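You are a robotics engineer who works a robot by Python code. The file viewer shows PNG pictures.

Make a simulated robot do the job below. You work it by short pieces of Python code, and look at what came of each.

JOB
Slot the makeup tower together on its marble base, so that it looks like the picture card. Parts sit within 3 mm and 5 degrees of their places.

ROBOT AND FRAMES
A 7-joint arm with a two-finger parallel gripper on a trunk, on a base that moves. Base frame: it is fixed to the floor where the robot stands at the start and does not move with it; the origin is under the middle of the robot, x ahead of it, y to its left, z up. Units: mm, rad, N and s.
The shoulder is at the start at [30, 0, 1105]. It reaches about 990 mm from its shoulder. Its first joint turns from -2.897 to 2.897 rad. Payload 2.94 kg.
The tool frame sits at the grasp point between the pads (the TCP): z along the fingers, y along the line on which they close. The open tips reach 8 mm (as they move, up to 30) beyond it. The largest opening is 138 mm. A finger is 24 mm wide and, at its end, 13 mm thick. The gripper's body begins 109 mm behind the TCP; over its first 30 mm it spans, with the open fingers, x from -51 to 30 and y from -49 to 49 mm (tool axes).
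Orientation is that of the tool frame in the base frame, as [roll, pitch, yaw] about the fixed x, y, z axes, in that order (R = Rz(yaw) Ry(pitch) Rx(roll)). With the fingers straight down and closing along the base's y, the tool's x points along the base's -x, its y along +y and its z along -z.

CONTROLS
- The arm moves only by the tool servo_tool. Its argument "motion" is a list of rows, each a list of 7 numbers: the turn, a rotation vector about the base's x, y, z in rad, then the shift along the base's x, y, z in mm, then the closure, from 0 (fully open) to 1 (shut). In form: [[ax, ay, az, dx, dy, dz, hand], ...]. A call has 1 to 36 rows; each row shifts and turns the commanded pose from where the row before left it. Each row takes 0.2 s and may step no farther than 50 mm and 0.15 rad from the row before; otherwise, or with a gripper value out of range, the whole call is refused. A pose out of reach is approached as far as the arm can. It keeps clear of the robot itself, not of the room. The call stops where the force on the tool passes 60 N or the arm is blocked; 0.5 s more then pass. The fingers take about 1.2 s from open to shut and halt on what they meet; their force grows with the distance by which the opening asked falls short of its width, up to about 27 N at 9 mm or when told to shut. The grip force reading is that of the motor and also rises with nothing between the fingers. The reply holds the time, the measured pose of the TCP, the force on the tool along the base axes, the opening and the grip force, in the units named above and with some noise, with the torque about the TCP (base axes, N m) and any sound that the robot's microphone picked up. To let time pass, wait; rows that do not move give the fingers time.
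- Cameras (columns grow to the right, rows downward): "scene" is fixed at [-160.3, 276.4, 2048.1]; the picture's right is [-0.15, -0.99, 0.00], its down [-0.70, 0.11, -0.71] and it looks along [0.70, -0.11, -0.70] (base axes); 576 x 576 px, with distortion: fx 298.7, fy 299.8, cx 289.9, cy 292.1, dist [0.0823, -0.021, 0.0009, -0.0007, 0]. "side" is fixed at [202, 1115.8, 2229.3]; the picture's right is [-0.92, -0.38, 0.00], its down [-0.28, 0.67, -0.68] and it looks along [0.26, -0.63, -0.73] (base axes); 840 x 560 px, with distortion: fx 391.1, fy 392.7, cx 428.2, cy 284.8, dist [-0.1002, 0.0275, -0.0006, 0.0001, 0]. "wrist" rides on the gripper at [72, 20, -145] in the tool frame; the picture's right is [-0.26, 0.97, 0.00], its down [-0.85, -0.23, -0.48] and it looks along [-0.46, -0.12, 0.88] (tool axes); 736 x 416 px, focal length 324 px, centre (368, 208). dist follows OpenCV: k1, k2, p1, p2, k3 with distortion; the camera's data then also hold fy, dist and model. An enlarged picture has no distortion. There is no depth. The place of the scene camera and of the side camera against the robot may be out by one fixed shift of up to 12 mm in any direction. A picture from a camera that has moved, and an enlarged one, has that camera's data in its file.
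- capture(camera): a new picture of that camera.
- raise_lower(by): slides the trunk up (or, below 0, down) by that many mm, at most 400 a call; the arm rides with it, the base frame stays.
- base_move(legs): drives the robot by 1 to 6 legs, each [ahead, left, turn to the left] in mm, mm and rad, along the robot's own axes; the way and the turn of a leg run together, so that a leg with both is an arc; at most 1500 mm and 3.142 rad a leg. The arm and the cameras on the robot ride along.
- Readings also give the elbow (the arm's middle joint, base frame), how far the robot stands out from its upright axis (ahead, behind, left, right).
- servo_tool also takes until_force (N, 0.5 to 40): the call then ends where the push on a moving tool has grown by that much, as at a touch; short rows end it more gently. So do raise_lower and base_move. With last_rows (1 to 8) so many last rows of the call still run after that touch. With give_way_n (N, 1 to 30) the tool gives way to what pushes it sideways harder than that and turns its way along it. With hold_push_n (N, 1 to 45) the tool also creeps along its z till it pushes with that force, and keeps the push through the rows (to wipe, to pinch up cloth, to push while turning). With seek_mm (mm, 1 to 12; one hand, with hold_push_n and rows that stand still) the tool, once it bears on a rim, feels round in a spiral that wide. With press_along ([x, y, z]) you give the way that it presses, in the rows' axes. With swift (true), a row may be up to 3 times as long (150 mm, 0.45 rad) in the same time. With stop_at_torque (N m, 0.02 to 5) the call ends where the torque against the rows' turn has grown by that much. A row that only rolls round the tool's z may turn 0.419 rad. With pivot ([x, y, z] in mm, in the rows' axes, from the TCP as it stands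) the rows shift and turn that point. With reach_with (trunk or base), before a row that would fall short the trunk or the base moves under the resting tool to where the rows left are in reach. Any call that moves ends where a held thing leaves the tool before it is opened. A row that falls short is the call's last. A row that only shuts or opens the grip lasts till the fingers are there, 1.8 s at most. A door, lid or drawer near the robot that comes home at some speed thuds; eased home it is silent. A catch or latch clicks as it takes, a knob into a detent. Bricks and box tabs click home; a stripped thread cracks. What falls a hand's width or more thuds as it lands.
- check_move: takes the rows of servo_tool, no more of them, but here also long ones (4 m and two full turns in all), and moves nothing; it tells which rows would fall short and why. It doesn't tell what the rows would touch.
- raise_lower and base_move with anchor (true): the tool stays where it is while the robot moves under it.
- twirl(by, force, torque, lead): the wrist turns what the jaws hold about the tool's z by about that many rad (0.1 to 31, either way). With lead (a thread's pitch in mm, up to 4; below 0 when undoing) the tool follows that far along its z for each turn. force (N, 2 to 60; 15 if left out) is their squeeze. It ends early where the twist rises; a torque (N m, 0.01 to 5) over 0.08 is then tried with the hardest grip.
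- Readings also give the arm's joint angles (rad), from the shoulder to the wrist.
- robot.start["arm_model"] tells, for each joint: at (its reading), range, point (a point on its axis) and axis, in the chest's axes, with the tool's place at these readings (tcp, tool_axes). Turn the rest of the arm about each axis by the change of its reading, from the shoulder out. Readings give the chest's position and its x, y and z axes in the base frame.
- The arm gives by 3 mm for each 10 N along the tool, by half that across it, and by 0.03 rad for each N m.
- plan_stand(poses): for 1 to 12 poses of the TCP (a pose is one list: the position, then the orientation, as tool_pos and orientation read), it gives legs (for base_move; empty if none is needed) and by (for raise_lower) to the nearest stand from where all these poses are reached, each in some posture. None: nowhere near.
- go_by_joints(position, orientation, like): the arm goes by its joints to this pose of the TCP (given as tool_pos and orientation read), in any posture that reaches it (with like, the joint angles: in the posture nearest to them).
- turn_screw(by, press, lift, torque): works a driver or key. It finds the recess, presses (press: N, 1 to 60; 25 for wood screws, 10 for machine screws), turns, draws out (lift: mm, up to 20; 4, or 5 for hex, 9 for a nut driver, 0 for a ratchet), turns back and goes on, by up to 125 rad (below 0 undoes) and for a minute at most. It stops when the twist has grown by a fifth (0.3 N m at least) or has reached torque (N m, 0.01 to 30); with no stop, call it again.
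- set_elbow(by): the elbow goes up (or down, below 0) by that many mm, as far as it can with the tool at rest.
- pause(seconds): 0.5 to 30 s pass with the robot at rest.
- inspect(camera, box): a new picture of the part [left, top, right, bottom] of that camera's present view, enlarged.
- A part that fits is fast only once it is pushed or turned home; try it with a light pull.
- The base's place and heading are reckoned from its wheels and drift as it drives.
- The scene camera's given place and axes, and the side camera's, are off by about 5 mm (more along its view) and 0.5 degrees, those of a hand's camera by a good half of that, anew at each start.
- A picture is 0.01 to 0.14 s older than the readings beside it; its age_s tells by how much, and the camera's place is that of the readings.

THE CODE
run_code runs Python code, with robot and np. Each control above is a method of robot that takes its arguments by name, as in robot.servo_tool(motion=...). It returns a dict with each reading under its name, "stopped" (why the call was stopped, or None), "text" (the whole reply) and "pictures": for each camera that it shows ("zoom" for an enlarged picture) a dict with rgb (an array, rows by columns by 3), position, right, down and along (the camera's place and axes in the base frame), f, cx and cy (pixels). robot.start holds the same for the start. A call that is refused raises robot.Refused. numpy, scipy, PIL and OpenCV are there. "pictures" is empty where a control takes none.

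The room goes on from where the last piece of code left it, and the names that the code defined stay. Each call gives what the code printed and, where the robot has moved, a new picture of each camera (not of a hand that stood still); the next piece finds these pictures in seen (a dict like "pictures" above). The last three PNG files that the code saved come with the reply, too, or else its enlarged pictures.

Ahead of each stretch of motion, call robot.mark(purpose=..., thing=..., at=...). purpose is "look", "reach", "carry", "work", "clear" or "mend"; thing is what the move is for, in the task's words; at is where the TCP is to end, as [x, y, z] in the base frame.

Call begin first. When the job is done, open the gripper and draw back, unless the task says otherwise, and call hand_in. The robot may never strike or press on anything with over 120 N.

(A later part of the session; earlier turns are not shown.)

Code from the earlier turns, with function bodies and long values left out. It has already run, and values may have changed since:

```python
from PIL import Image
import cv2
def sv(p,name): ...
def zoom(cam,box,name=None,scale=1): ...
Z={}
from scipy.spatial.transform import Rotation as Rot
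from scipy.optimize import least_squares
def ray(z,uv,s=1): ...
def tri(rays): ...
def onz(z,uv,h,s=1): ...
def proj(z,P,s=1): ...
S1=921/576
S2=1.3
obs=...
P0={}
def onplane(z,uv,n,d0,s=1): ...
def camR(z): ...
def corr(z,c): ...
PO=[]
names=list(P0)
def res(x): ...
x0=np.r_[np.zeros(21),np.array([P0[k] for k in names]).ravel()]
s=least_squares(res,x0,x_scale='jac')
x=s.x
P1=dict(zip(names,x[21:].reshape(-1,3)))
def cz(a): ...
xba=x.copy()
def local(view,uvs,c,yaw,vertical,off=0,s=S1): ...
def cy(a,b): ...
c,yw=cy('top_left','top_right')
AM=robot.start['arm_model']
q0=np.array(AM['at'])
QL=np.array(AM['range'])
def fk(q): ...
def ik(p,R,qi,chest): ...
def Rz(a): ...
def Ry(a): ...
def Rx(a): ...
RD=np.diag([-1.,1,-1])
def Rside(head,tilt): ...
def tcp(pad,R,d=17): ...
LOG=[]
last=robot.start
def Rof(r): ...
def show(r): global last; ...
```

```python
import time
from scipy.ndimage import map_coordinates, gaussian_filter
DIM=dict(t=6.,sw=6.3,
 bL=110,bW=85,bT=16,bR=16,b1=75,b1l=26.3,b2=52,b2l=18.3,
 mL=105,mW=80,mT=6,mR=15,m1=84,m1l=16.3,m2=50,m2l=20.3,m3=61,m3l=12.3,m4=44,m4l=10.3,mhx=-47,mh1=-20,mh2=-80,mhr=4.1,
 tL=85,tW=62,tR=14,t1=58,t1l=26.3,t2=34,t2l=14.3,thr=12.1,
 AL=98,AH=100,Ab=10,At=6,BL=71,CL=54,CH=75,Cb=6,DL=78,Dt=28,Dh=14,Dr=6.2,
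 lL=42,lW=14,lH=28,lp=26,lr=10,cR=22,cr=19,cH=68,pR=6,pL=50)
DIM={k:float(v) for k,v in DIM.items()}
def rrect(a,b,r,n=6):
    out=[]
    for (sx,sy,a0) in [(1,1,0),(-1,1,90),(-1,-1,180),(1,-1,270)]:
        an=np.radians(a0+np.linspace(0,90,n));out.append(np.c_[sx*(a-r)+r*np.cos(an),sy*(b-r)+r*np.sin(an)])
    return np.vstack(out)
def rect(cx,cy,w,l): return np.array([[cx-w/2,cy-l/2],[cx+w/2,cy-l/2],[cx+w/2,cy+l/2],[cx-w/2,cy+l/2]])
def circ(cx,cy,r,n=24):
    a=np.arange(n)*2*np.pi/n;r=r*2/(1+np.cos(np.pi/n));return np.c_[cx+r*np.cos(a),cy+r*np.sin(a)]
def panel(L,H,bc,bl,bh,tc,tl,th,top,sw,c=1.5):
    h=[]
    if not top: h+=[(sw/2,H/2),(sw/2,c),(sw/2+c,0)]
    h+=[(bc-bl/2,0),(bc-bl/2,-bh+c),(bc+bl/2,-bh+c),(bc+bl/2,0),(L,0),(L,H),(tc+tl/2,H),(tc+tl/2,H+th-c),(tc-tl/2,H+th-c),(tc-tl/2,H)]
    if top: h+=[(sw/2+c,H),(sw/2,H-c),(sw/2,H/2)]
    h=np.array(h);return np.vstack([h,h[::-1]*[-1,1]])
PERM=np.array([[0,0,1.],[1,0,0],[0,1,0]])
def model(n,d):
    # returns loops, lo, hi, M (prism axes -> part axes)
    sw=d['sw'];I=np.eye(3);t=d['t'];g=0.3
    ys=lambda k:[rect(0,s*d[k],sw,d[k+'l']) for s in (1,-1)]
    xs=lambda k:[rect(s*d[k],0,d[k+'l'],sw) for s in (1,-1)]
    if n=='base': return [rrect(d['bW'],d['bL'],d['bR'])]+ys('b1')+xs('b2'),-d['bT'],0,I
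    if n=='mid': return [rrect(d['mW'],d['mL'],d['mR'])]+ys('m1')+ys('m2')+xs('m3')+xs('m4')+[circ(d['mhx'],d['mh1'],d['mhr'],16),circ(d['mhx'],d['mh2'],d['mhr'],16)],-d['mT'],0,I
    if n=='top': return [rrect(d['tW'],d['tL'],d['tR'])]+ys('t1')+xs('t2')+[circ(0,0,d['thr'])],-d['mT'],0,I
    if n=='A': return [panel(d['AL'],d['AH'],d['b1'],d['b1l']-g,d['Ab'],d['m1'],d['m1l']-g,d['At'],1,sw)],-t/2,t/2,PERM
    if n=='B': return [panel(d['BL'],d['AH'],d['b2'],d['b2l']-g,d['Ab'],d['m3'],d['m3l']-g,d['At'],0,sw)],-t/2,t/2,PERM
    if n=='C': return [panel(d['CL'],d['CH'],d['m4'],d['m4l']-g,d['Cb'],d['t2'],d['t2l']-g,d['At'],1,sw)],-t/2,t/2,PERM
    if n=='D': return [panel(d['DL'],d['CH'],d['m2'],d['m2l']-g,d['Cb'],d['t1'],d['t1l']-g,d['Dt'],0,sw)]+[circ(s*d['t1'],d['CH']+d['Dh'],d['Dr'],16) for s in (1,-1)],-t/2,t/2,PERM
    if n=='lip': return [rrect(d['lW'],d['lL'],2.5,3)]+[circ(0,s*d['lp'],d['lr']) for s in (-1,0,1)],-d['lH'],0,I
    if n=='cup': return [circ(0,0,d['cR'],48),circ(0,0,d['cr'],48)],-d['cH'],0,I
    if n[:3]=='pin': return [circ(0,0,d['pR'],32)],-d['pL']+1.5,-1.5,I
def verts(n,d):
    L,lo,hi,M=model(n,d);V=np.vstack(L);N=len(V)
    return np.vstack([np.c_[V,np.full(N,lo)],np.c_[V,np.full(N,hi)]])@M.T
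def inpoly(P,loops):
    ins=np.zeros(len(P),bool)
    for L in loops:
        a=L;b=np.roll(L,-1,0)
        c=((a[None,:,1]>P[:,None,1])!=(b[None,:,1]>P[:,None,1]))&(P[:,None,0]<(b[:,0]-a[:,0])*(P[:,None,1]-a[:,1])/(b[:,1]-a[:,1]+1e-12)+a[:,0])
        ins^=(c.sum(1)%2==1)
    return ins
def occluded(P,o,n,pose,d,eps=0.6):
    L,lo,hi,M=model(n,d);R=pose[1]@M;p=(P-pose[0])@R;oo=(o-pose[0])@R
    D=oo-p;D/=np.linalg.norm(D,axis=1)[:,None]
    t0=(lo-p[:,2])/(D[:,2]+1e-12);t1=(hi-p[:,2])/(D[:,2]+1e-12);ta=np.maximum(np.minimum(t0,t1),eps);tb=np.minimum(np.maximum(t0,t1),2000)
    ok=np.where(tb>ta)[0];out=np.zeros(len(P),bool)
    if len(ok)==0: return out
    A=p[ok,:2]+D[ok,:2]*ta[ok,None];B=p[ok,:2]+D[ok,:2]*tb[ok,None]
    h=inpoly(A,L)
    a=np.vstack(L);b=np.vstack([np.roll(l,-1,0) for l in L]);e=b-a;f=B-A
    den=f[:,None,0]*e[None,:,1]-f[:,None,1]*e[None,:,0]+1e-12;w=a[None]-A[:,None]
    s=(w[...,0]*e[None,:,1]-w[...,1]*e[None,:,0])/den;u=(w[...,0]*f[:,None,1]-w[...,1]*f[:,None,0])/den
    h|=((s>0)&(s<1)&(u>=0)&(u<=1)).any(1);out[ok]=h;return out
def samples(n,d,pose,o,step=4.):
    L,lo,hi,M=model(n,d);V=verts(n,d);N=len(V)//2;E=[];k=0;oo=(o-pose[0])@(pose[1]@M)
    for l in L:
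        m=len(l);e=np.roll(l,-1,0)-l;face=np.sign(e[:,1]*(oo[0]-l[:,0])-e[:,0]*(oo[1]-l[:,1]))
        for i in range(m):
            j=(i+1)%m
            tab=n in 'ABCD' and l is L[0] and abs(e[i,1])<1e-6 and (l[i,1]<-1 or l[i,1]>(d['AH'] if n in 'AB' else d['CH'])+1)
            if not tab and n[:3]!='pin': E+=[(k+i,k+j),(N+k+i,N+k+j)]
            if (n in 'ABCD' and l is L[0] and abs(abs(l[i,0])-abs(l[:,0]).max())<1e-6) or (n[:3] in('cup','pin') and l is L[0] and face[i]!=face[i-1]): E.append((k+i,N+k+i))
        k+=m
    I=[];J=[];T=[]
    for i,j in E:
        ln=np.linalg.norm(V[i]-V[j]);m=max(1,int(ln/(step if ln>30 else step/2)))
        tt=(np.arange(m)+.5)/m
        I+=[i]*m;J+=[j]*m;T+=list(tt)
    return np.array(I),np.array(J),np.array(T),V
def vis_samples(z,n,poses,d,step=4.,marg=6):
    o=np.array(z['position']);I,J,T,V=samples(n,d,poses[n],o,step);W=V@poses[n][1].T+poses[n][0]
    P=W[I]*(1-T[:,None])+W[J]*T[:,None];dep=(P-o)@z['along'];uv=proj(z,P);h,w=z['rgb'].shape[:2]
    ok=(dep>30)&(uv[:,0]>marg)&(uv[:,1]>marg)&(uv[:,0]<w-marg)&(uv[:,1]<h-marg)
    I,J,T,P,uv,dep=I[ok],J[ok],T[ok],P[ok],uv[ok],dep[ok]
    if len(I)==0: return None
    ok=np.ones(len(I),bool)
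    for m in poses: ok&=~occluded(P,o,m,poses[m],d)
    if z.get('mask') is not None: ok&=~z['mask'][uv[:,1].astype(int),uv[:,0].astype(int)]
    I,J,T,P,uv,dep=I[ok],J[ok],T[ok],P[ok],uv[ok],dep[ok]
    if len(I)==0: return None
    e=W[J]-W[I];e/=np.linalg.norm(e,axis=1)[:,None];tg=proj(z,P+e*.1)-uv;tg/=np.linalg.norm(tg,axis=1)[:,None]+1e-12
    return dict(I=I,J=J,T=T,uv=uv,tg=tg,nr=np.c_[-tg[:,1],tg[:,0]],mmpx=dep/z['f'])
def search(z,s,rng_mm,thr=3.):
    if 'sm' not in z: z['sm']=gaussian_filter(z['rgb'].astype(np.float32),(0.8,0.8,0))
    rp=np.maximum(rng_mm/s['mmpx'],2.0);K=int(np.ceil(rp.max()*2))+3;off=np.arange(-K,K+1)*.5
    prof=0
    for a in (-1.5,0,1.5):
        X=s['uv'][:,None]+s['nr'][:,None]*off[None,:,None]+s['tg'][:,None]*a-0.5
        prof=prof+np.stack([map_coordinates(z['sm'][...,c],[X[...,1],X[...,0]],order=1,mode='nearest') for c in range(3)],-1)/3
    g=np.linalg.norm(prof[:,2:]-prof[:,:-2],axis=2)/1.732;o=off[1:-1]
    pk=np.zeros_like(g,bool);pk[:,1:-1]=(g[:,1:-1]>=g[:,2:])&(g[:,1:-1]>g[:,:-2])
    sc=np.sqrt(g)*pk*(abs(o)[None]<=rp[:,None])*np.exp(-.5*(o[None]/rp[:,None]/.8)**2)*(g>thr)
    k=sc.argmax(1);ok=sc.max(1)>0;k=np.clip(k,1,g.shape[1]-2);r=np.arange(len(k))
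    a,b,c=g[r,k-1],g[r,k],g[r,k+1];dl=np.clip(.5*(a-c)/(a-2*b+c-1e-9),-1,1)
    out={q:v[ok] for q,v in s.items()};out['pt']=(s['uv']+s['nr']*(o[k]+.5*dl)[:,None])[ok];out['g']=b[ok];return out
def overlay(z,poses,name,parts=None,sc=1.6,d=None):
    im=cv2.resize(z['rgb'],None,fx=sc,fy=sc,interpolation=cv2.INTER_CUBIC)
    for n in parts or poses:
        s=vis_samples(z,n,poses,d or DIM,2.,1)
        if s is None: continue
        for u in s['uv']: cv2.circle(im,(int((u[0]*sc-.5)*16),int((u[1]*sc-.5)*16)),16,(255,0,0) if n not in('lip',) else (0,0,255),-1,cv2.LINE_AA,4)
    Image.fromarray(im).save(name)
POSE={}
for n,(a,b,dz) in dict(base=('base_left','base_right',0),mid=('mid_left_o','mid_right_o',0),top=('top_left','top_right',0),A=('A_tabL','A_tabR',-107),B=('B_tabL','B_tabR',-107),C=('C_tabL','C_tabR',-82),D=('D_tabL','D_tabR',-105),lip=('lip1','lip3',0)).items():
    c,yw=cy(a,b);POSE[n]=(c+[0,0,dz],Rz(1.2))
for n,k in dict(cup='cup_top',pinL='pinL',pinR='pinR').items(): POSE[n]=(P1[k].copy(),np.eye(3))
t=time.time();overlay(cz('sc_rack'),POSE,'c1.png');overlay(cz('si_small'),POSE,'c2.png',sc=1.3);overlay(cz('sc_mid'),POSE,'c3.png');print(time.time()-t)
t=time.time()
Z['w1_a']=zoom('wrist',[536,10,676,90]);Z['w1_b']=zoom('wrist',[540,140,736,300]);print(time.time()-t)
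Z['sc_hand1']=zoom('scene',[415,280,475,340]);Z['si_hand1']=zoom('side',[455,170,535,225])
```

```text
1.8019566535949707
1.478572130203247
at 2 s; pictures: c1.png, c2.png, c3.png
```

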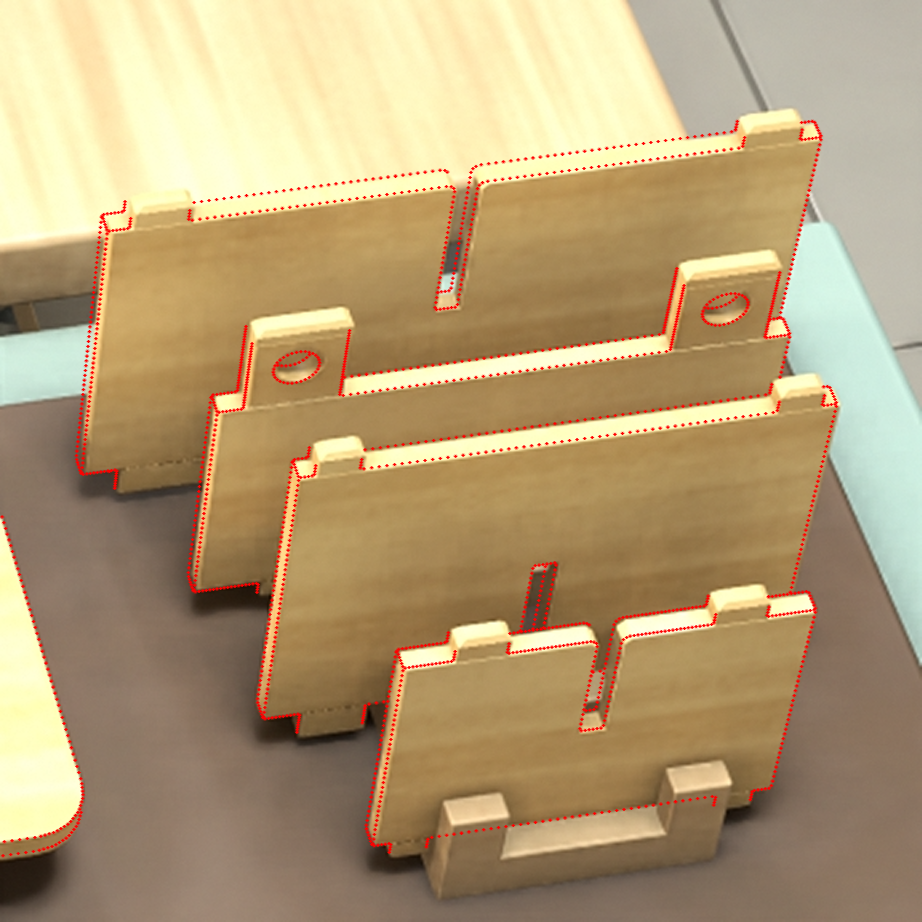

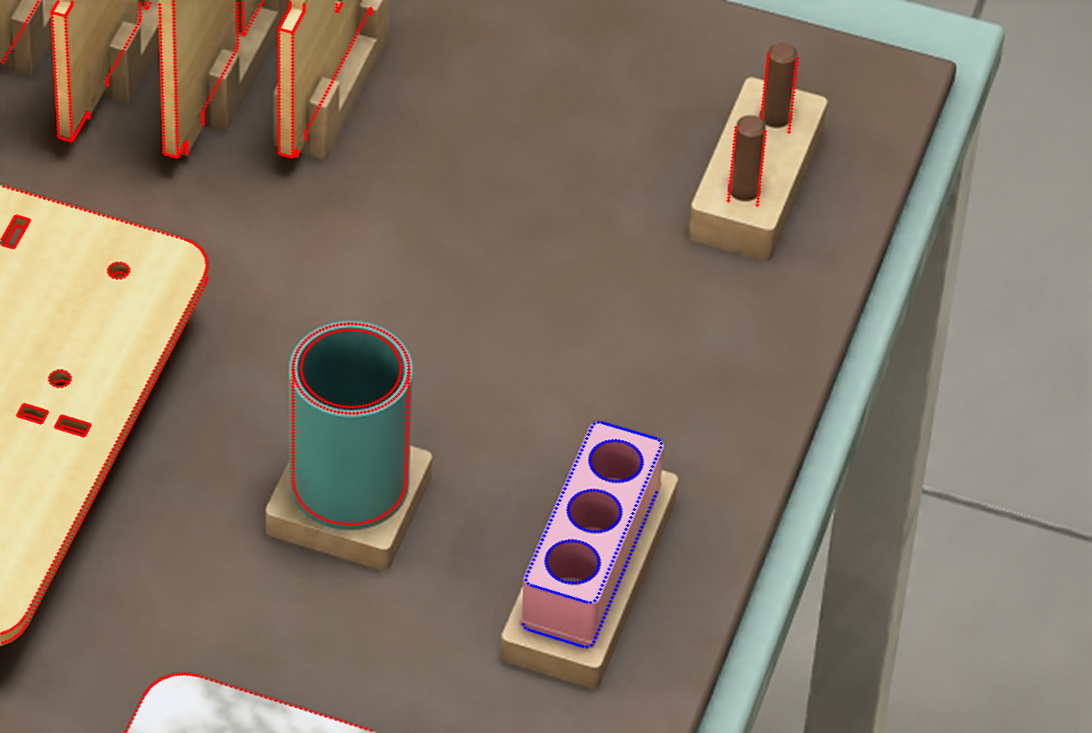

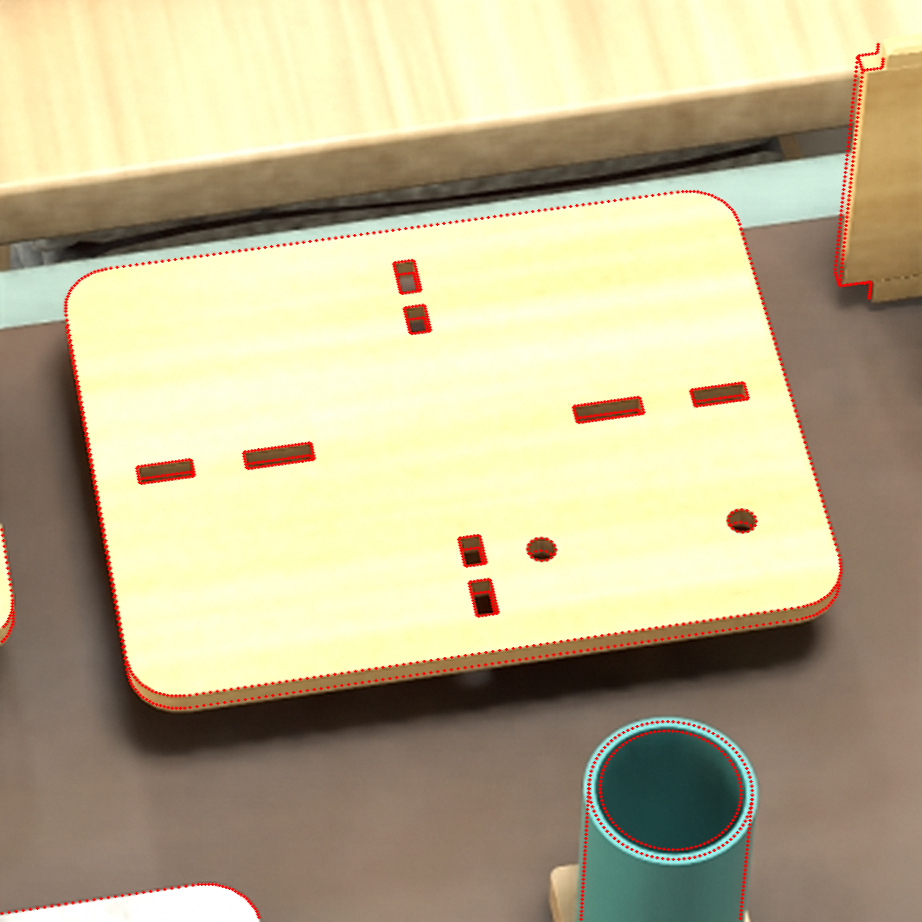

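```python
from scipy.spatial.transform import Slerp
from scipy.ndimage import gaussian_filter1d
HAND=0.
def hc(w): return float(np.clip(1-w/138,0,1))
def path_rows(wps,v=40,w=0.12,blend=25,start=None,hand0=None,minrows=2):
    p0,R0=start or (np.array(last['tool_pos'],float),Rof(last))
    Ps=[p0];Rs=[R0];Hs=[HAND if hand0 is None else hand0]
    for wp in wps:
        Ps.append(np.array(wp[0],float));Rs.append(Rs[-1] if wp[1] is None else wp[1]);Hs.append(wp[2] if len(wp)>2 else Hs[-1])
    Ps=np.array(Ps);RR=Rot.from_matrix(np.array(Rs))
    c=[max(np.linalg.norm(Ps[i+1]-Ps[i])/v,(RR[i+1]*RR[i].inv()).magnitude()/w,1e-3) for i in range(len(wps))]
    s=np.r_[0,np.cumsum(c)];N=600;u=np.linspace(0,s[-1],N)
    P=np.stack([np.interp(u,s,Ps[:,k]) for k in range(3)],1);Q=Slerp(s,RR)(np.clip(u,0,s[-1])).as_quat();H=np.interp(u,s,Hs)
    for i in range(1,N):
        if Q[i]@Q[i-1]<0: Q[i]*=-1
    X=np.c_[P,Q]
    if len(wps)>1 and blend:
        Xe=np.vstack([2*X[0]-X[:0:-1],X,2*X[-1]-X[-2::-1]]);X=gaussian_filter1d(Xe,min(blend/v/s[-1]*N/2,N/6),axis=0)[N-1:2*N-1]
    n=minrows
    while True:
        sp=np.minimum(1,np.minimum(np.arange(n)+.6,np.arange(n)[::-1]+.4)/2.5)
        if sp.sum()>=s[-1]: break
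        n+=1
    uu=np.r_[0,np.cumsum(sp)]/sp.sum()*s[-1]
    Y=np.stack([np.interp(uu,u,X[:,k]) for k in range(7)],1);h=np.interp(uu,u,H);RY=Rot.from_quat(Y[:,3:])
    return [list(map(float,np.r_[(RY[i+1]*RY[i].inv()).as_rotvec(),Y[i+1,:3]-Y[i,:3],h[i+1]])) for i in range(n)]
def brief(r):
    global last
    last=r;LOG.append({k:v for k,v in r.items() if k!='pictures'})
    skip=('elbow','trunk travel','robot x','stands out','chest axes')
    print(' | '.join(l for l in r['text'].split('\n') if not l.startswith(skip)));return r
def servo(rows,**kw):
    global HAND
    for i in range(0,len(rows),36):
        r=brief(robot.servo_tool(motion=rows[i:i+36],**kw));HAND=rows[i:i+36][-1][6]
        if r['stopped']: print('STOPPED',r['stopped']);break
    return r
def go(wps,v=40,w=0.12,blend=25,start=None,**kw): return servo(path_rows(wps,v,w,blend,start),**kw)
SH={}
def wshot(name,boxes=None):
    boxes=boxes or [[x,y,x+256,y+144] for y in (0,125,250) for x in (0,240,480)]
    SH[name]=dict(r=LOG[-1],views=[])
    for i,b in enumerate(boxes):
        Z[f'{name}_{i}']=zoom('wrist',b);SH[name]['views'].append(f'{name}_{i}')
robot.mark(purpose='reach',thing='long lower panel',at=[830,-128,915])
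go([([715,-235,1060],Rz(58)@RD,hc(30))])
wshot('w2')
Z['sc_hand2']=zoom('scene',[335,255,395,315]);Z['si_hand2']=zoom('side',[385,200,465,255],'c1.png',1.3)
```

```text
time: 5.1 | tool_pos: [716.6, -234.7, 1060.7] | orientation: [3.141, 0.0, -2.126] | ft_force: [-0.3, -0.6, -0.3] | ft_torque: [0.01, 0.02, -0.01] | opening: 29.2 | finger_force: 0.2 | joint angles: [0.154, 0.522, 0.154, 1.349, -0.08, 1.276, -1.018] | joints allow a turn about the tool's z of: [4.712, -2.443] | chest position: [134.9, -204.3, 1105.3]
at 5 s; pictures: scene, wrist, side, c1.png
```

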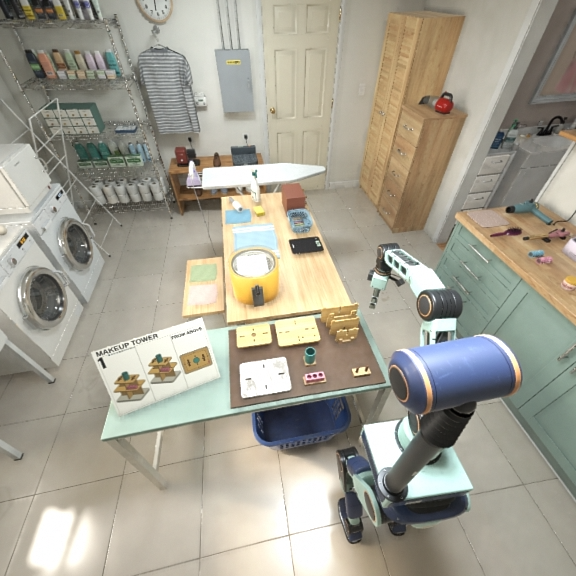

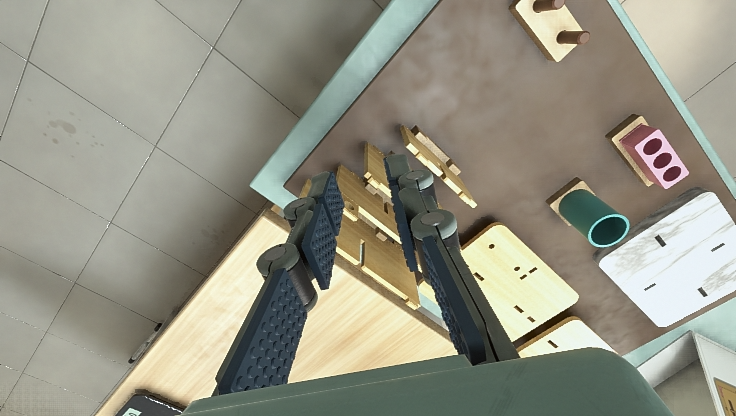

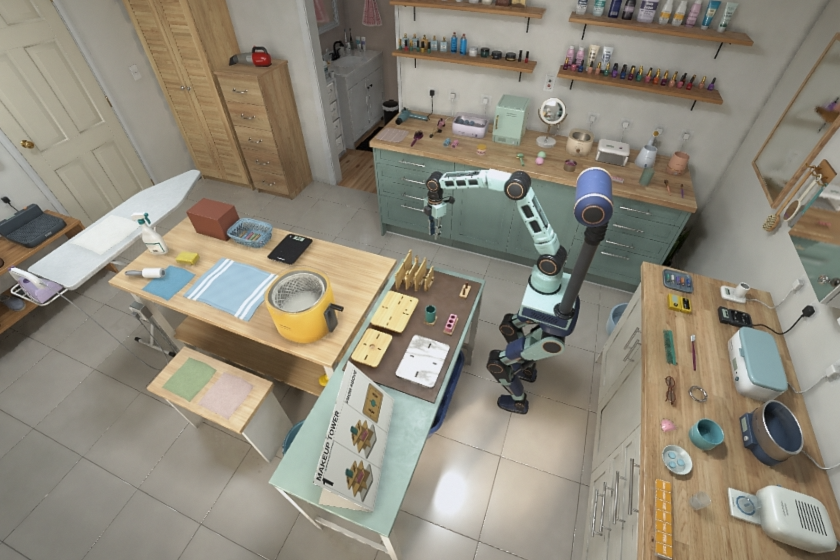

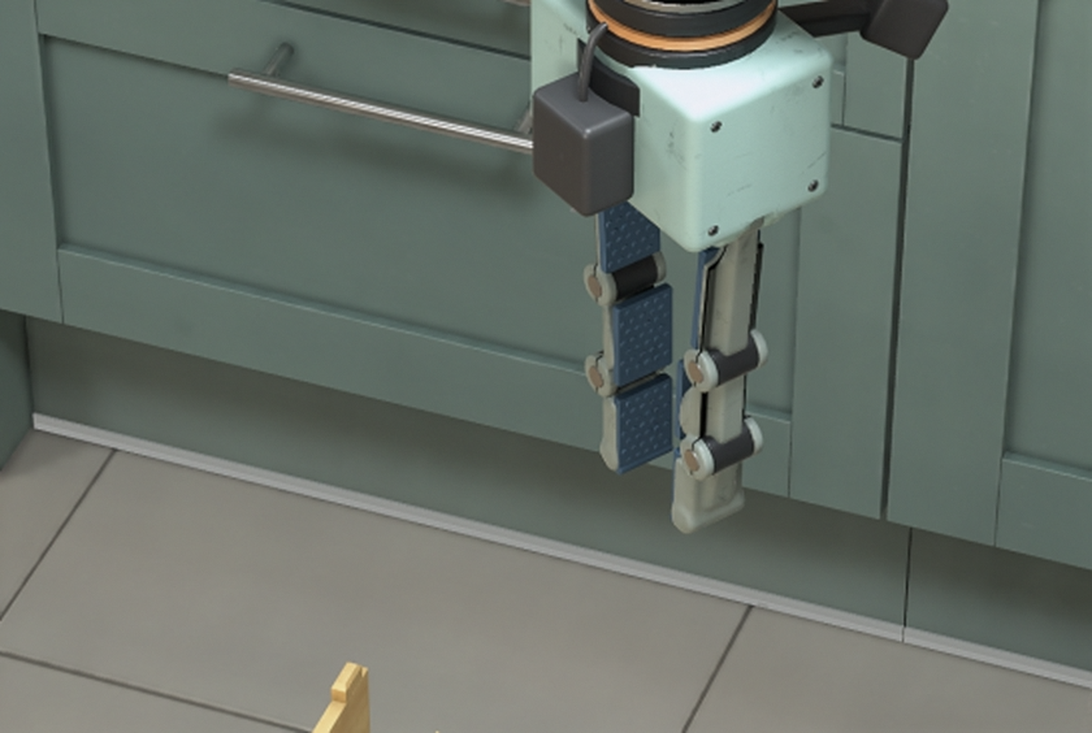

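```python
CAL=dict(sc=xba[0:6].copy(),si=xba[6:12].copy(),he=np.zeros(6))
STAND={0:np.zeros(6),1:np.zeros(6)};NOISE={}
SH['w0']=dict(r=robot.start,views=['w0_a','w0_b','w0_c'],stand=0);SH['w1']=dict(r=LOG[0],views=['w1_a','w1_b'],stand=1);SH['w2']['stand']=1
PC=np.array([650,50,830.])
def wz(a,cal=None,stand=None,noise=None):
    cal=cal or CAL;stand=stand or STAND;noise=NOISE if noise is None else noise
    if a[0]=='s': return corr(Z[a],cal[a[:2]])
    sh=a.split('_')[0];z=corr(Z[a],cal['he']+noise.get(sh,0));s=stand[SH[sh]['stand']];R=Rot.from_rotvec(s[3:]).as_matrix()
    z['position']=R@(z['position']-PC)+PC+s[:3]
    for k in('right','down','along'): z[k]=R@z[k]
    return z
def fmask(a,r=None):
    z=Z[a];r=r or SH[a.split('_')[0]]['r'];R=Rof(r);p=np.array(r['tool_pos']);w=r['opening']/2;m=np.zeros(z['rgb'].shape[:2],np.uint8)
    zz=z if a[0]=='w' else wz(a)
    tip=30-22*max(0,(w-15)/54)**2
    def box(x,y,zr): return [[i,j,k] for i in x for j in y for k in zr]
    B=[]
    for s in(1,-1):
        B+=[box((-14,14),(s*(w-1),s*(w+16)),(tip-35,tip+2)),box((-17,17),(s*(w-1),s*(w+23)),(tip-85,tip-25)),box((-17,17),(s*w,s*(w+23)),(tip-80,))+box((-17,17),(s*12,s*42),(-108,))]
    B+=[box((-30,32),(-50,50),(-108,-112 if a[0]=='w' else -300))]
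    if a[0]!='w': B+=[box((-52,-30),(-20,20),(-115,-170)),box((30,92),(0,40),(-135,-185))]
    for b in B:
        uv=proj(zz,np.array(b)@R.T+p);cv2.fillConvexPoly(m,cv2.convexHull(np.clip(uv,-1e4,1e4).astype(np.int32)),1)
    z['mask']=m>0
def prep(a):
    if 'sm' not in Z[a]: Z[a]['sm']=gaussian_filter(Z[a]['rgb'].astype(np.float32),(0.8,0.8,0))
    if a[0]=='w' and 'mask' not in Z[a]: fmask(a)
for s in SH:
    for a in SH[s]['views']: prep(a)
    r=SH[s]['r'];z=Z[a];print(s,Rof(r).T@(z['position']-r['tool_pos']),Rot.from_matrix(Rof(r).T@camR(z)).as_rotvec()*1000)
DIM.update(cR=23.,cr=20.)
overlay(wz('w2_5'),POSE,'c1.png',sc=1.5);overlay(wz('w2_4'),POSE,'c2.png',sc=1.5);overlay(wz('w2_8'),POSE,'c3.png',sc=1.5)
```

```text
w2 [  73.09   21.35 -144.89] [-347.75 -455.87 1792.64]
w0 [  72.37   21.47 -144.79] [-349.28 -453.44 1791.24]
w1 [  72.53   21.53 -145.26] [-346.25 -455.02 1794.86]
at 5 s; pictures: c1.png, c2.png, c3.png
```

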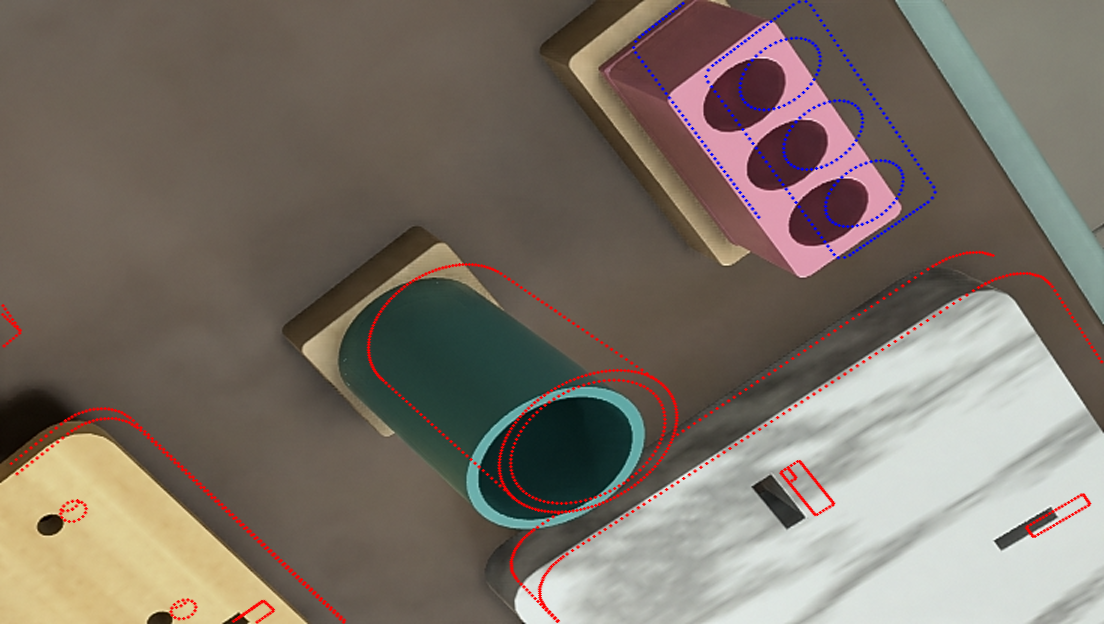

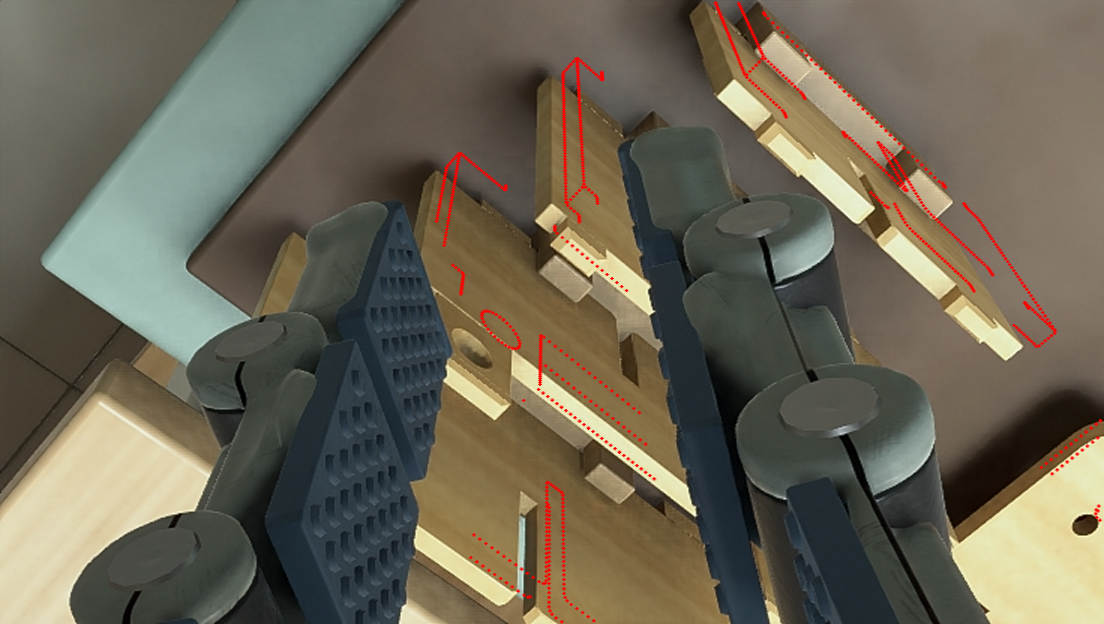

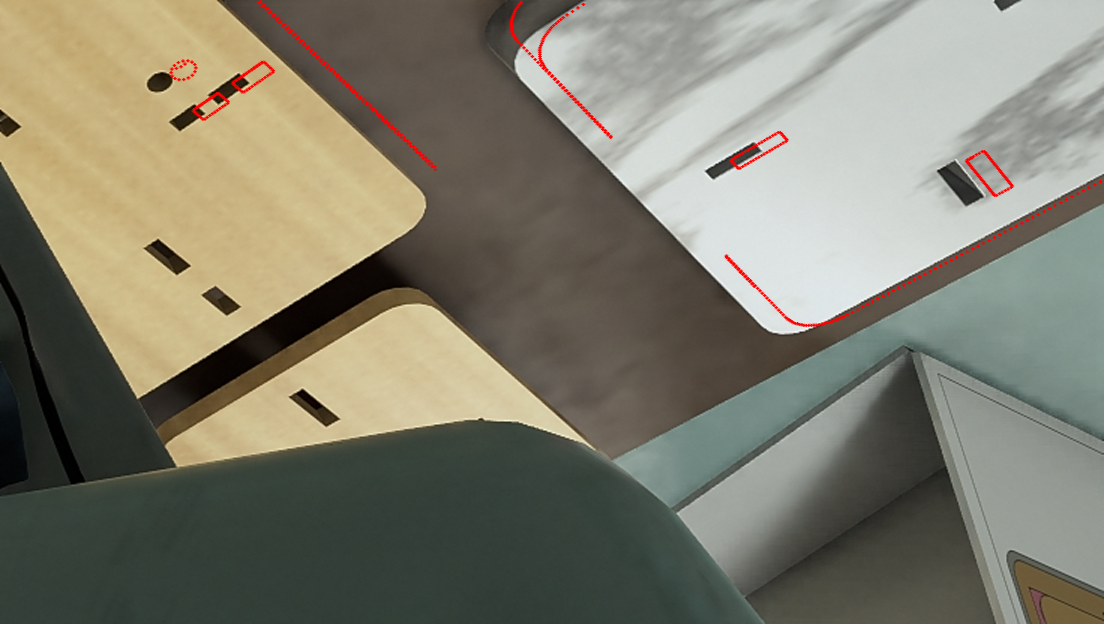

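```python
BODY=np.array([(175,416),(195,393),(460,350),(605,343),(630,358),(668,416)],float)
def fmask(a,r=None):
    z=Z[a];r=r or SH[a.split('_')[0]]['r'];R=Rof(r);p=np.array(r['tool_pos']);w=r['opening']/2;m=np.zeros(z['rgb'].shape[:2],np.uint8)
    zz=z if a[0]=='w' else wz(a)
    tip=30-22*max(0,(w-15)/54)**2
    def box(x,y,zr): return [[i,j,k] for i in x for j in y for k in zr]
    B=[]
    for s in(1,-1):
        B+=[box((-14,14),(s*(w-1),s*(w+16)),(tip-35,tip+2)),box((-17,17),(s*(w-1),s*(w+23)),(tip-85,tip-25)),box((-17,17),(s*w,s*(w+23)),(tip-80,))+box((-15,15),(s*12,s*33),(-108,))]
    if a[0]!='w': B+=[box((-30,32),(-50,50),(-108,-300)),box((-52,-30),(-20,20),(-115,-170)),box((30,92),(0,40),(-135,-185))]
    else: cv2.fillPoly(m,[((BODY-[368,208])/324*z['f']+[z['cx'],z['cy']]).astype(np.int32)],1)
    for b in B:
        uv=proj(zz,np.array(b)@R.T+p);cv2.fillConvexPoly(m,cv2.convexHull(np.clip(uv,-1e4,1e4).astype(np.int32)),1)
    z['mask']=m>0
for s in SH:
    for a in SH[s]['views']: fmask(a)
# pose instances: key -> (p,R); key's part is key.split('#')[0]. STATE[view or shot] maps part -> instance
INST=dict(POSE);ST0={n:n for n in POSE};STATE={}
def stof(a): return STATE.get(a,STATE.get(a.split('_')[0],ST0))
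def poses_of(a,inst=None): return {n:(inst or INST)[k] for n,k in stof(a).items()}
PTS=[('lip',(0,26,0),'w2_5',(828,212)),('lip',(0,-26,0),'w2_5',(744,95)),('cup',(0,0,0),'w2_5',(556,457)),('base',(0,-75,0),'w2_5',(778,502)),('base',(-52,0,0),'w2_5',(1026,529)),('mid',(-47,-80,0),'w2_5',(50,524)),('base',(52,0,0),'w2_8',(733,161)),('base',(0,75,0),'w2_8',(960,183)),('mid',(0,84,0),'w2_8',(221,300)),('top',(0,-58,0),'w2_8',(314,408)),('C',(0,54,75),'w2_4',(1014,353)),('C',(0,-54,75),'w2_4',(724,87))]
PTS=[(n,np.array(p,float),a,np.array(uv)/1.5) for n,p,a,uv in PTS]
for k,a,uv in PO:
    n=[m for m in POSE if k.startswith(m)][0];PTS.append((n,POSE[n][1].T@(P1[k]-POSE[n][0]),a,uv))
DIM0=dict(DIM);TILT={}
def BA(views,insts,cal=(),stands=(),shots=(),dims=(),rngs=(1.5,1,.6),pts=(),parts=None,sig=0.25,verbose=True,step=4.):
    blocks=[('i',k,6) for k in insts]+[('c',k,6) for k in cal]+[('s',k,6) for k in stands]+[('n',k,6) for k in shots]+[('d',k,1) for k in dims]
    for k in shots: NOISE.setdefault(k,np.zeros(6))
    def get(t,k): return {'i':INST,'c':CAL,'s':STAND,'n':NOISE,'d':DIM}[t]
    def add(t,k,dx):
        D=get(t,k)
        D[k]=(D[k][0]+dx[:3],Rot.from_rotvec(dx[3:]).as_matrix()@D[k][1]) if t=='i' else D[k]+(dx[0] if t=='d' else dx)
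    def prior(t,k):
        v=get(t,k)[k]
        if t=='i': return np.r_[v[1][:2,2]/TILT.get(k,0.0003 if k in('base','mid','top') else 0.03)]
        if t=='c': return v/([2,2,3.5,.003,.003,.003] if k=='he' else [15,15,15,.012,.012,.012])
        if t=='s': return v/[10,10,.7,.001,.001,.01]
        if t=='n': return v/[.25,.25,.25,.0007,.0007,.0007]
        return np.array([(v-DIM0[k])/(0.01 if k in('b1','m1','m3','b2') else .5)])
    for rng in rngs:
        G=[]
        for a in (views if rng else []):
            prep(a);z=wz(a);ps=poses_of(a)
            for n in ps:
                if parts and n not in parts: continue
                s=vis_samples(z,n,ps,DIM,step)
                if s is None: continue
                s=search(z,s,rng)
                if len(s['I']): G.append((a,n,stof(a)[n],s))
        for n,p,a,uv in pts: G.append((a,n,stof(a)[n],(p,uv)))
        def gres(g,zc,vc):
            a,n,k,s=g
            if a not in zc: zc[a]=wz(a)
            if isinstance(s,tuple): return (proj(zc[a],INST[k][1]@s[0]+INST[k][0])-s[1])/1.0
            if n not in vc: vc[n]=verts(n,DIM)
            W=vc[n]@INST[k][1].T+INST[k][0];P=W[s['I']]*(1-s['T'][:,None])+W[s['J']]*s['T'][:,None]
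            return ((proj(zc[a],P)-s['pt'])*s['nr']).sum(1)*s['mmpx']/(sig*(1.6 if a[0]=='s' else 1))
        for it in range(3):
            zc={};vc={};R0=[gres(g,zc,vc) for g in G];off=np.r_[0,np.cumsum([len(r) for r in R0])];r0=np.concatenate(R0)
            wt=np.concatenate([np.ones(2) if isinstance(g[3],tuple) else .5*np.minimum(1,g[3]['g']/12)**.5/np.sqrt(1+r**2) for g,r in zip(G,R0)])
            N=sum(b[2] for b in blocks);J=np.zeros((len(r0),N));H=np.zeros((N,N));bb=np.zeros(N);c=0
            for t,k,m in blocks:
                dep=[i for i,g in enumerate(G) if (t=='i' and g[2]==k) or (t=='c' and (g[0][:2]==k or(k=='he' and g[0][0]=='w'))) or (t=='s' and g[0][0]=='w' and SH[g[0].split('_')[0]]['stand']==k) or (t=='n' and g[0].split('_')[0]==k) or t=='d']
                p0=prior(t,k);Jp=np.zeros((len(p0),m))
                for j in range(m):
                    h=1e-3 if j<3 else 1e-5;dx=np.zeros(m);dx[j]=h;old=get(t,k)[k];add(t,k,dx)
                    z2=zc if t in 'id' else {};v2={} if t=='d' else vc
                    for i in dep: J[off[i]:off[i+1],c+j]=(gres(G[i],z2,v2)-R0[i])/h
                    Jp[:,j]=(prior(t,k)-p0)/h;get(t,k)[k]=old
                    H[c+j,c+j]+=(0.3 if j<3 else 3000) if (rng and t=='i') else (1e-4 if j<3 else 1)
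                H[c:c+m,c:c+m]+=Jp.T@Jp;bb[c:c+m]+=Jp.T@p0;c+=m
            Jw=J*wt[:,None];H+=Jw.T@Jw;bb+=Jw.T@(r0*wt);dx=-np.linalg.solve(H,bb);c=0
            for t,k,m in blocks: add(t,k,dx[c:c+m]);c+=m
        if verbose: print('rng',rng,'n',len(r0),'median res',round(float(np.median(abs(r0))),2))
    sd=np.sqrt(np.diag(np.linalg.inv(H)));c=0
    for t,k,m in blocks:
        v=get(t,k)[k];e=sd[c:c+m];c+=m
        if not verbose: continue
        if t=='i': print(k,v[0],Rot.from_matrix(v[1]).as_euler('zyx',degrees=True)[::-1],'+-',e[:3],np.degrees(e[3:]))
        elif t=='d': print(k,round(v,2),end='; ')
        else: print(t,k,v[:3],np.degrees(v[3:]),'+-',e[:3],np.degrees(e[3:]))
    return G
_=BA([],list(INST),cal=['sc','si','he'],stands=[0],rngs=(0,0),pts=PTS)
overlay(wz('w2_4'),INST,'c1.png',sc=1.5);overlay(wz('w1_b'),INST,'c2.png',sc=1.5);overlay(wz('w1_a'),INST,'c3.png',sc=1.5)
```

```text
rng 0 n 174 median res 0.19
rng 0 n 174 median res 0.19
base [561.03 288.08 810.03] [-0.   -0.    1.16] +- [2.66 2.3  3.3 ] [0.02 0.02 0.2 ]
mid [779.27 103.15 830.26] [-0.   -0.    1.15] +- [2.43 2.28 3.28] [0.02 0.02 0.19]
top [784.79 322.85 830.52] [ 0.   -0.    1.14] +- [2.71 2.33 3.32] [0.02 0.02 0.25]
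A [ 837.86 -129.12  809.74] [-0.07 -0.    1.11] +- [3.96 2.39 3.38] [0.27 1.72 0.26]
B [ 748.52 -131.46  809.18] [-0.06 -0.    1.12] +- [3.94 2.34 3.32] [0.33 1.72 0.3 ]
C [ 704.32 -133.12  808.84] [-0.4  -0.14  1.08] +- [3.1  2.29 3.28] [0.4  1.63 0.29]
D [ 792.96 -129.95  809.38] [0.01 0.   1.14] +- [3.9  2.4  3.37] [0.37 1.72 0.32]
lip [515.6   67.68 834.23] [-0.12 -0.    1.15] +- [2.4  2.27 3.21] [0.48 1.72 0.37]
cup [614.89  69.57 876.44] [-0.  0.  0.] +- [2.38 2.24 3.22] [ 1.72  1.72 57.3 ]
pinL [ 519.58 -129.47  851.41] [-0.  0.  0.] +- [2.31 2.26 3.32] [ 1.72  1.72 57.3 ]
pinR [ 520.24 -173.52  851.37] [-0.  0.  0.] +- [2.31 2.26 3.37] [ 1.72  1.72 57.3 ]
c sc [-1.91 -3.44 12.7 ] [-0.11 -0.23  0.05] +- [4.61 4.81 3.37] [0.17 0.17 0.13]
c si [-5.17 -4.3  -3.65] [-0.04  0.36  0.15] +- [6.3  5.47 3.31] [0.16 0.18 0.16]
c he [ 0.43 -0.09 -0.21] [ 0.06  0.07 -0.02] +- [1.93 1.94 3.28] [0.1  0.13 0.15]
s 0 [ 7.01 -1.55 -0.56] [ 0.01  0.   -0.08] +- [2.12 2.45 0.52] [0.06 0.06 0.11]
at 5 s; pictures: c1.png, c2.png, c3.png
```

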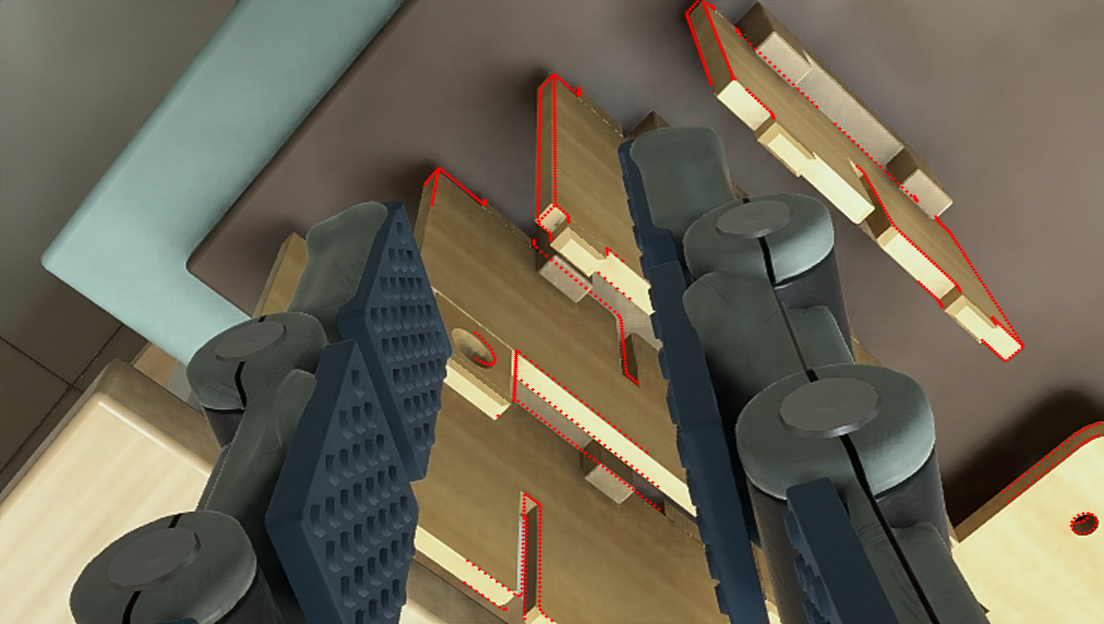

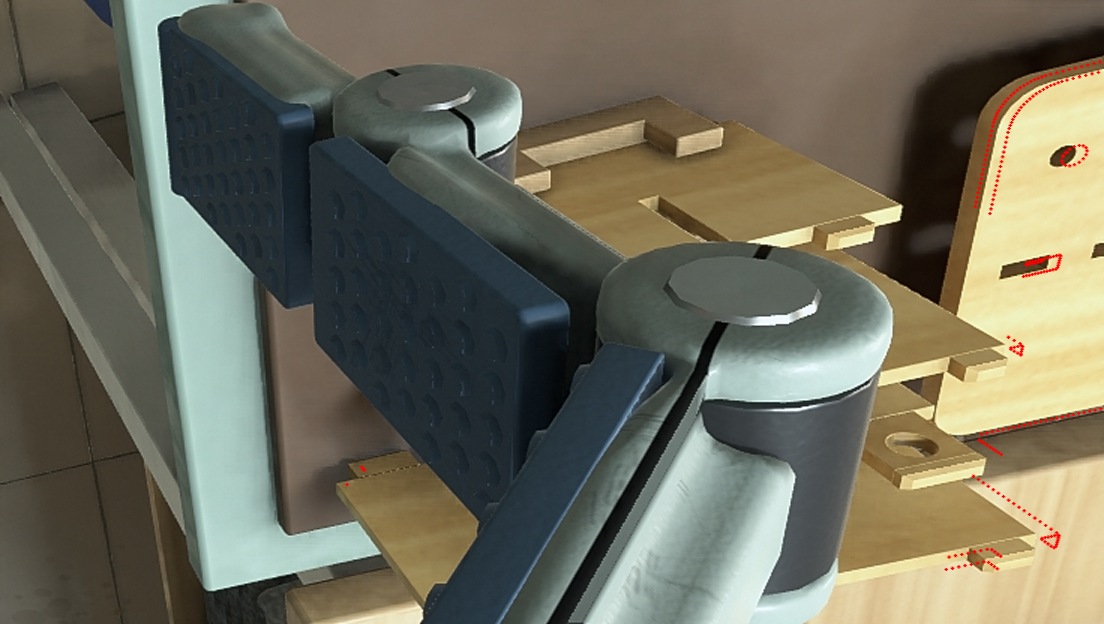

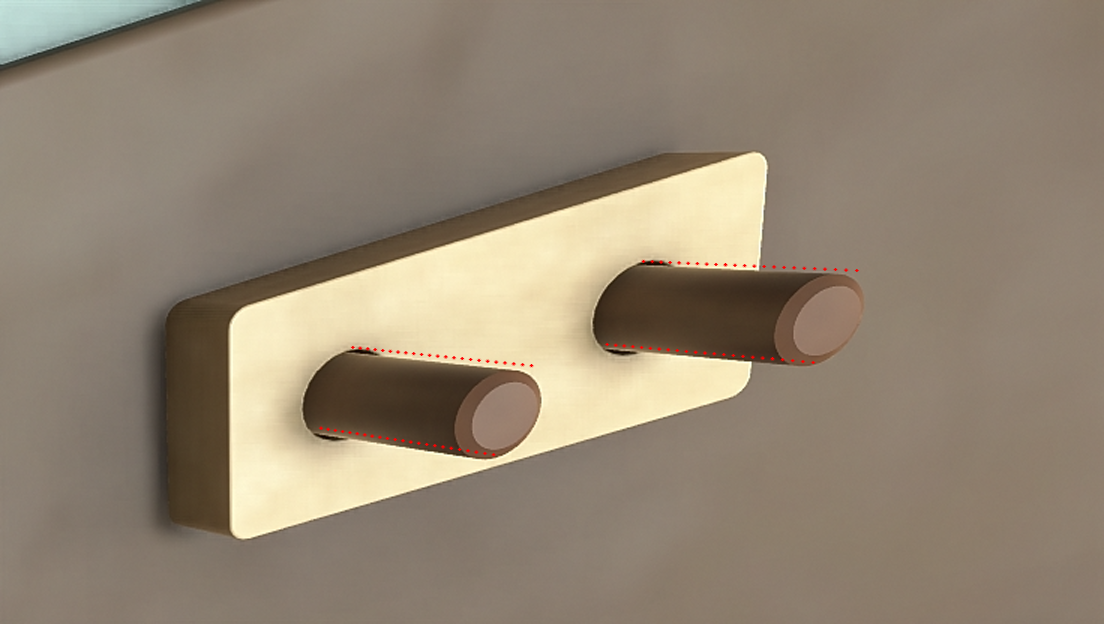

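```python
for n,p,a,uv in [('mid',(-47,-80,0),'w1_b',(1063,156)),('mid',(0,-84,0),'w1_b',(1025,267)),('pinL',(0,0,0),'w1_a',(826,321)),('pinR',(0,0,0),'w1_a',(505,416)),('C',(0,54,75),'w1_b',(901,213)),('A',(0,98,100),'w1_b',(1034,541))]:
    PTS.append((n,np.array(p,float),a,np.array(uv)/1.5))
_=BA([],list(INST),cal=['sc','si','he'],stands=[0],shots=['w0','w1','w2'],rngs=(0,0),pts=PTS)
FIX0=['sc_rack','si_rack','sc_mid','sc_top','sc_base','si_mid','si_top','si_base','sc_cup','sc_pin','si_small']
def VW(*s): return sum([SH[k]['views'] for k in s],[])
t=time.time()
_=BA(FIX0+VW('w0','w1','w2'),list(INST),cal=['sc','si','he'],stands=[0],shots=['w0','w1','w2'],rngs=(1.5,.8));print(time.time()-t)
pA=INST['A'][0]+INST['A'][1]@[0,0,90]
if np.linalg.norm(pA[:2]-[838,-129])<10:
    go([([pA[0],pA[1],975],Rz(91.2)@RD,hc(30))])
    wshot('w3');SH['w3']['stand']=1
    Z['sc_hand3']=zoom('scene',[320,265,380,325],'c1.png',1.6);Z['si_hand3']=zoom('side',[365,215,445,270],'c2.png',1.3)
    overlay(wz('w3_4'),INST,'c3.png',sc=1.5)
```

```text
rng 0 n 186 median res 0.24
rng 0 n 186 median res 0.24
base [558.23 287.27 811.43] [-0.    0.    1.21] +- [1.45 0.95 3.14] [0.02 0.02 0.2 ]
mid [776.77 102.39 831.  ] [-0.    0.    1.17] +- [1.13 1.19 3.14] [0.02 0.02 0.18]
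top [782.24 322.2  831.41] [0.   0.   1.16] +- [1.59 1.29 3.19] [0.02 0.02 0.24]
A [ 837.31 -131.38  808.66] [-0.24 -0.32  0.98] +- [3.28 1.37 3.16] [0.26 1.68 0.25]
B [ 746.46 -132.58  809.54] [-0.04 -0.    1.13] +- [3.34 1.31 3.16] [0.33 1.72 0.3 ]
C [ 701.79 -134.34  809.27] [-0.46  0.1   1.12] +- [2.37 1.14 3.12] [0.38 1.59 0.28]
D [ 790.97 -131.07  809.58] [0.04 0.   1.15] +- [3.3  1.44 3.21] [0.37 1.72 0.32]
lip [512.94  66.67 835.46] [-0.02 -0.    1.18] +- [1.   0.85 3.04] [0.48 1.72 0.37]
cup [612.39  68.59 877.51] [-0.  0.  0.] +- [1.03 0.96 3.06] [ 1.72  1.72 57.3 ]
pinL [ 516.89 -130.51  852.6 ] [-0.  0.  0.] +- [0.82 0.79 3.09] [ 1.72  1.72 57.3 ]
pinR [ 517.61 -174.45  852.75] [-0.  0.  0.] +- [0.83 0.78 3.12] [ 1.72  1.72 57.3 ]
c sc [ 0.84 -5.65  9.89] [-0.23 -0.28  0.07] +- [4.04 4.49 2.52] [0.15 0.17 0.13]
c si [-4.02 -9.63 -5.69] [-0.19  0.41  0.05] +- [5.61 5.21 2.91] [0.15 0.17 0.15]
c he [ 0.3  -1.66 -2.28] [ 0.08  0.18 -0.01] +- [0.94 1.5  2.67] [0.1  0.11 0.14]
s 0 [ 6.94 -4.17 -0.67] [ 0.01  0.01 -0.12] +- [0.92 0.94 0.55] [0.05 0.06 0.11]
n w0 [-0.   -0.04  0.08] [ 0.02 -0.01 -0.  ] +- [0.25 0.25 0.25] [0.04 0.04 0.04]
n w1 [ 0.02  0.02 -0.07] [-0.01  0.02 -0.  ] +- [0.25 0.25 0.25] [0.04 0.04 0.04]
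n w2 [-0.02 -0.01 -0.02] [ 0. -0.  0.] +- [0.25 0.25 0.24] [0.04 0.04 0.04]
rng 1.5 n 9286 median res 0.49
rng 0.8 n 8799 median res 0.41
base [557.66 288.39 811.17] [-0.    0.    1.21] +- [0.7  0.42 0.61] [0.02 0.02 0.09]
mid [776.36 103.17 831.34] [ 0.   -0.01  1.22] +- [0.5  0.53 0.6 ] [0.02 0.02 0.09]
top [781.82 323.13 831.32] [0.  0.  1.2] +- [0.74 0.54 0.61] [0.02 0.02 0.1 ]
A [ 836.54 -130.58  808.97] [ 0.04 -0.18  1.28] +- [0.44 0.59 0.61] [0.07 0.07 0.1 ]
B [ 746.73 -132.99  808.77] [-0.25 -0.19  1.01] +- [0.43 0.51 0.62] [0.1  0.08 0.1 ]
C [ 701.38 -133.21  809.16] [ 0.04 -0.13  1.16] +- [0.43 0.47 0.61] [0.1  0.08 0.1 ]
D [ 791.38 -131.37  809.18] [ 0.15 -0.1   1.27] +- [0.43 0.55 0.62] [0.09 0.08 0.1 ]
lip [511.68  67.55 835.45] [-0.03 -0.14  1.1 ] +- [0.48 0.42 0.61] [0.11 0.21 0.15]
cup [611.93  69.65 877.63] [-0.09 -0.29  0.39] +- [0.48 0.42 0.61] [0.18 0.16 1.02]
pinL [ 516.37 -130.18  852.64] [ 0.1  -0.03 -0.03] +- [0.43 0.42 1.83] [0.4  0.36 1.04]
pinR [ 517.17 -174.11  852.79] [-0.01 -0.11 -0.06] +- [0.46 0.43 1.83] [0.41 0.39 1.05]
c sc [-4.45 -3.35  7.55] [-0.14 -0.13 -0.03] +- [1.55 1.25 0.65] [0.04 0.07 0.06]
c si [-2.85 -6.68 -7.56] [-0.11  0.38  0.11] +- [2.23 1.41 0.71] [0.04 0.07 0.07]
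c he [ 1.3  -1.8  -3.46] [ 0.09  0.11 -0.01] +- [0.47 0.63 0.65] [0.04 0.05 0.08]
s 0 [ 6.1  -4.71 -0.15] [-0.02  0.05 -0.14] +- [0.58 0.64 0.4 ] [0.04 0.05 0.06]
n w0 [-0.   -0.01  0.02] [ 0.02 -0.02 -0.01] +- [0.25 0.25 0.24] [0.04 0.04 0.04]
n w1 [ 0.04  0.05 -0.07] [-0.02  0.03 -0.01] +- [0.24 0.24 0.23] [0.03 0.03 0.03]
n w2 [-0.02 -0.07  0.04] [-0.   -0.01  0.02] +- [0.24 0.24 0.23] [0.03 0.03 0.03]
3.2083332538604736
time: 7.1 | tool_pos: [834.5, -131.6, 975.5] | orientation: [-3.139, 0.001, -1.555] | ft_force: [-0.2, -0.3, -0.7] | ft_torque: [-0.02, -0.02, -0.02] | opening: 29.2 | finger_force: 0.0 | joint angles: [-0.023, 1.016, 0.253, 0.728, -0.215, 1.412, -1.401] | joints allow a turn about the tool's z of: [4.712, -1.745] | chest position: [135.0, -204.3, 1105.3]
at 7 s; pictures: scene, wrist, side, c1.png, c2.png, c3.png
```

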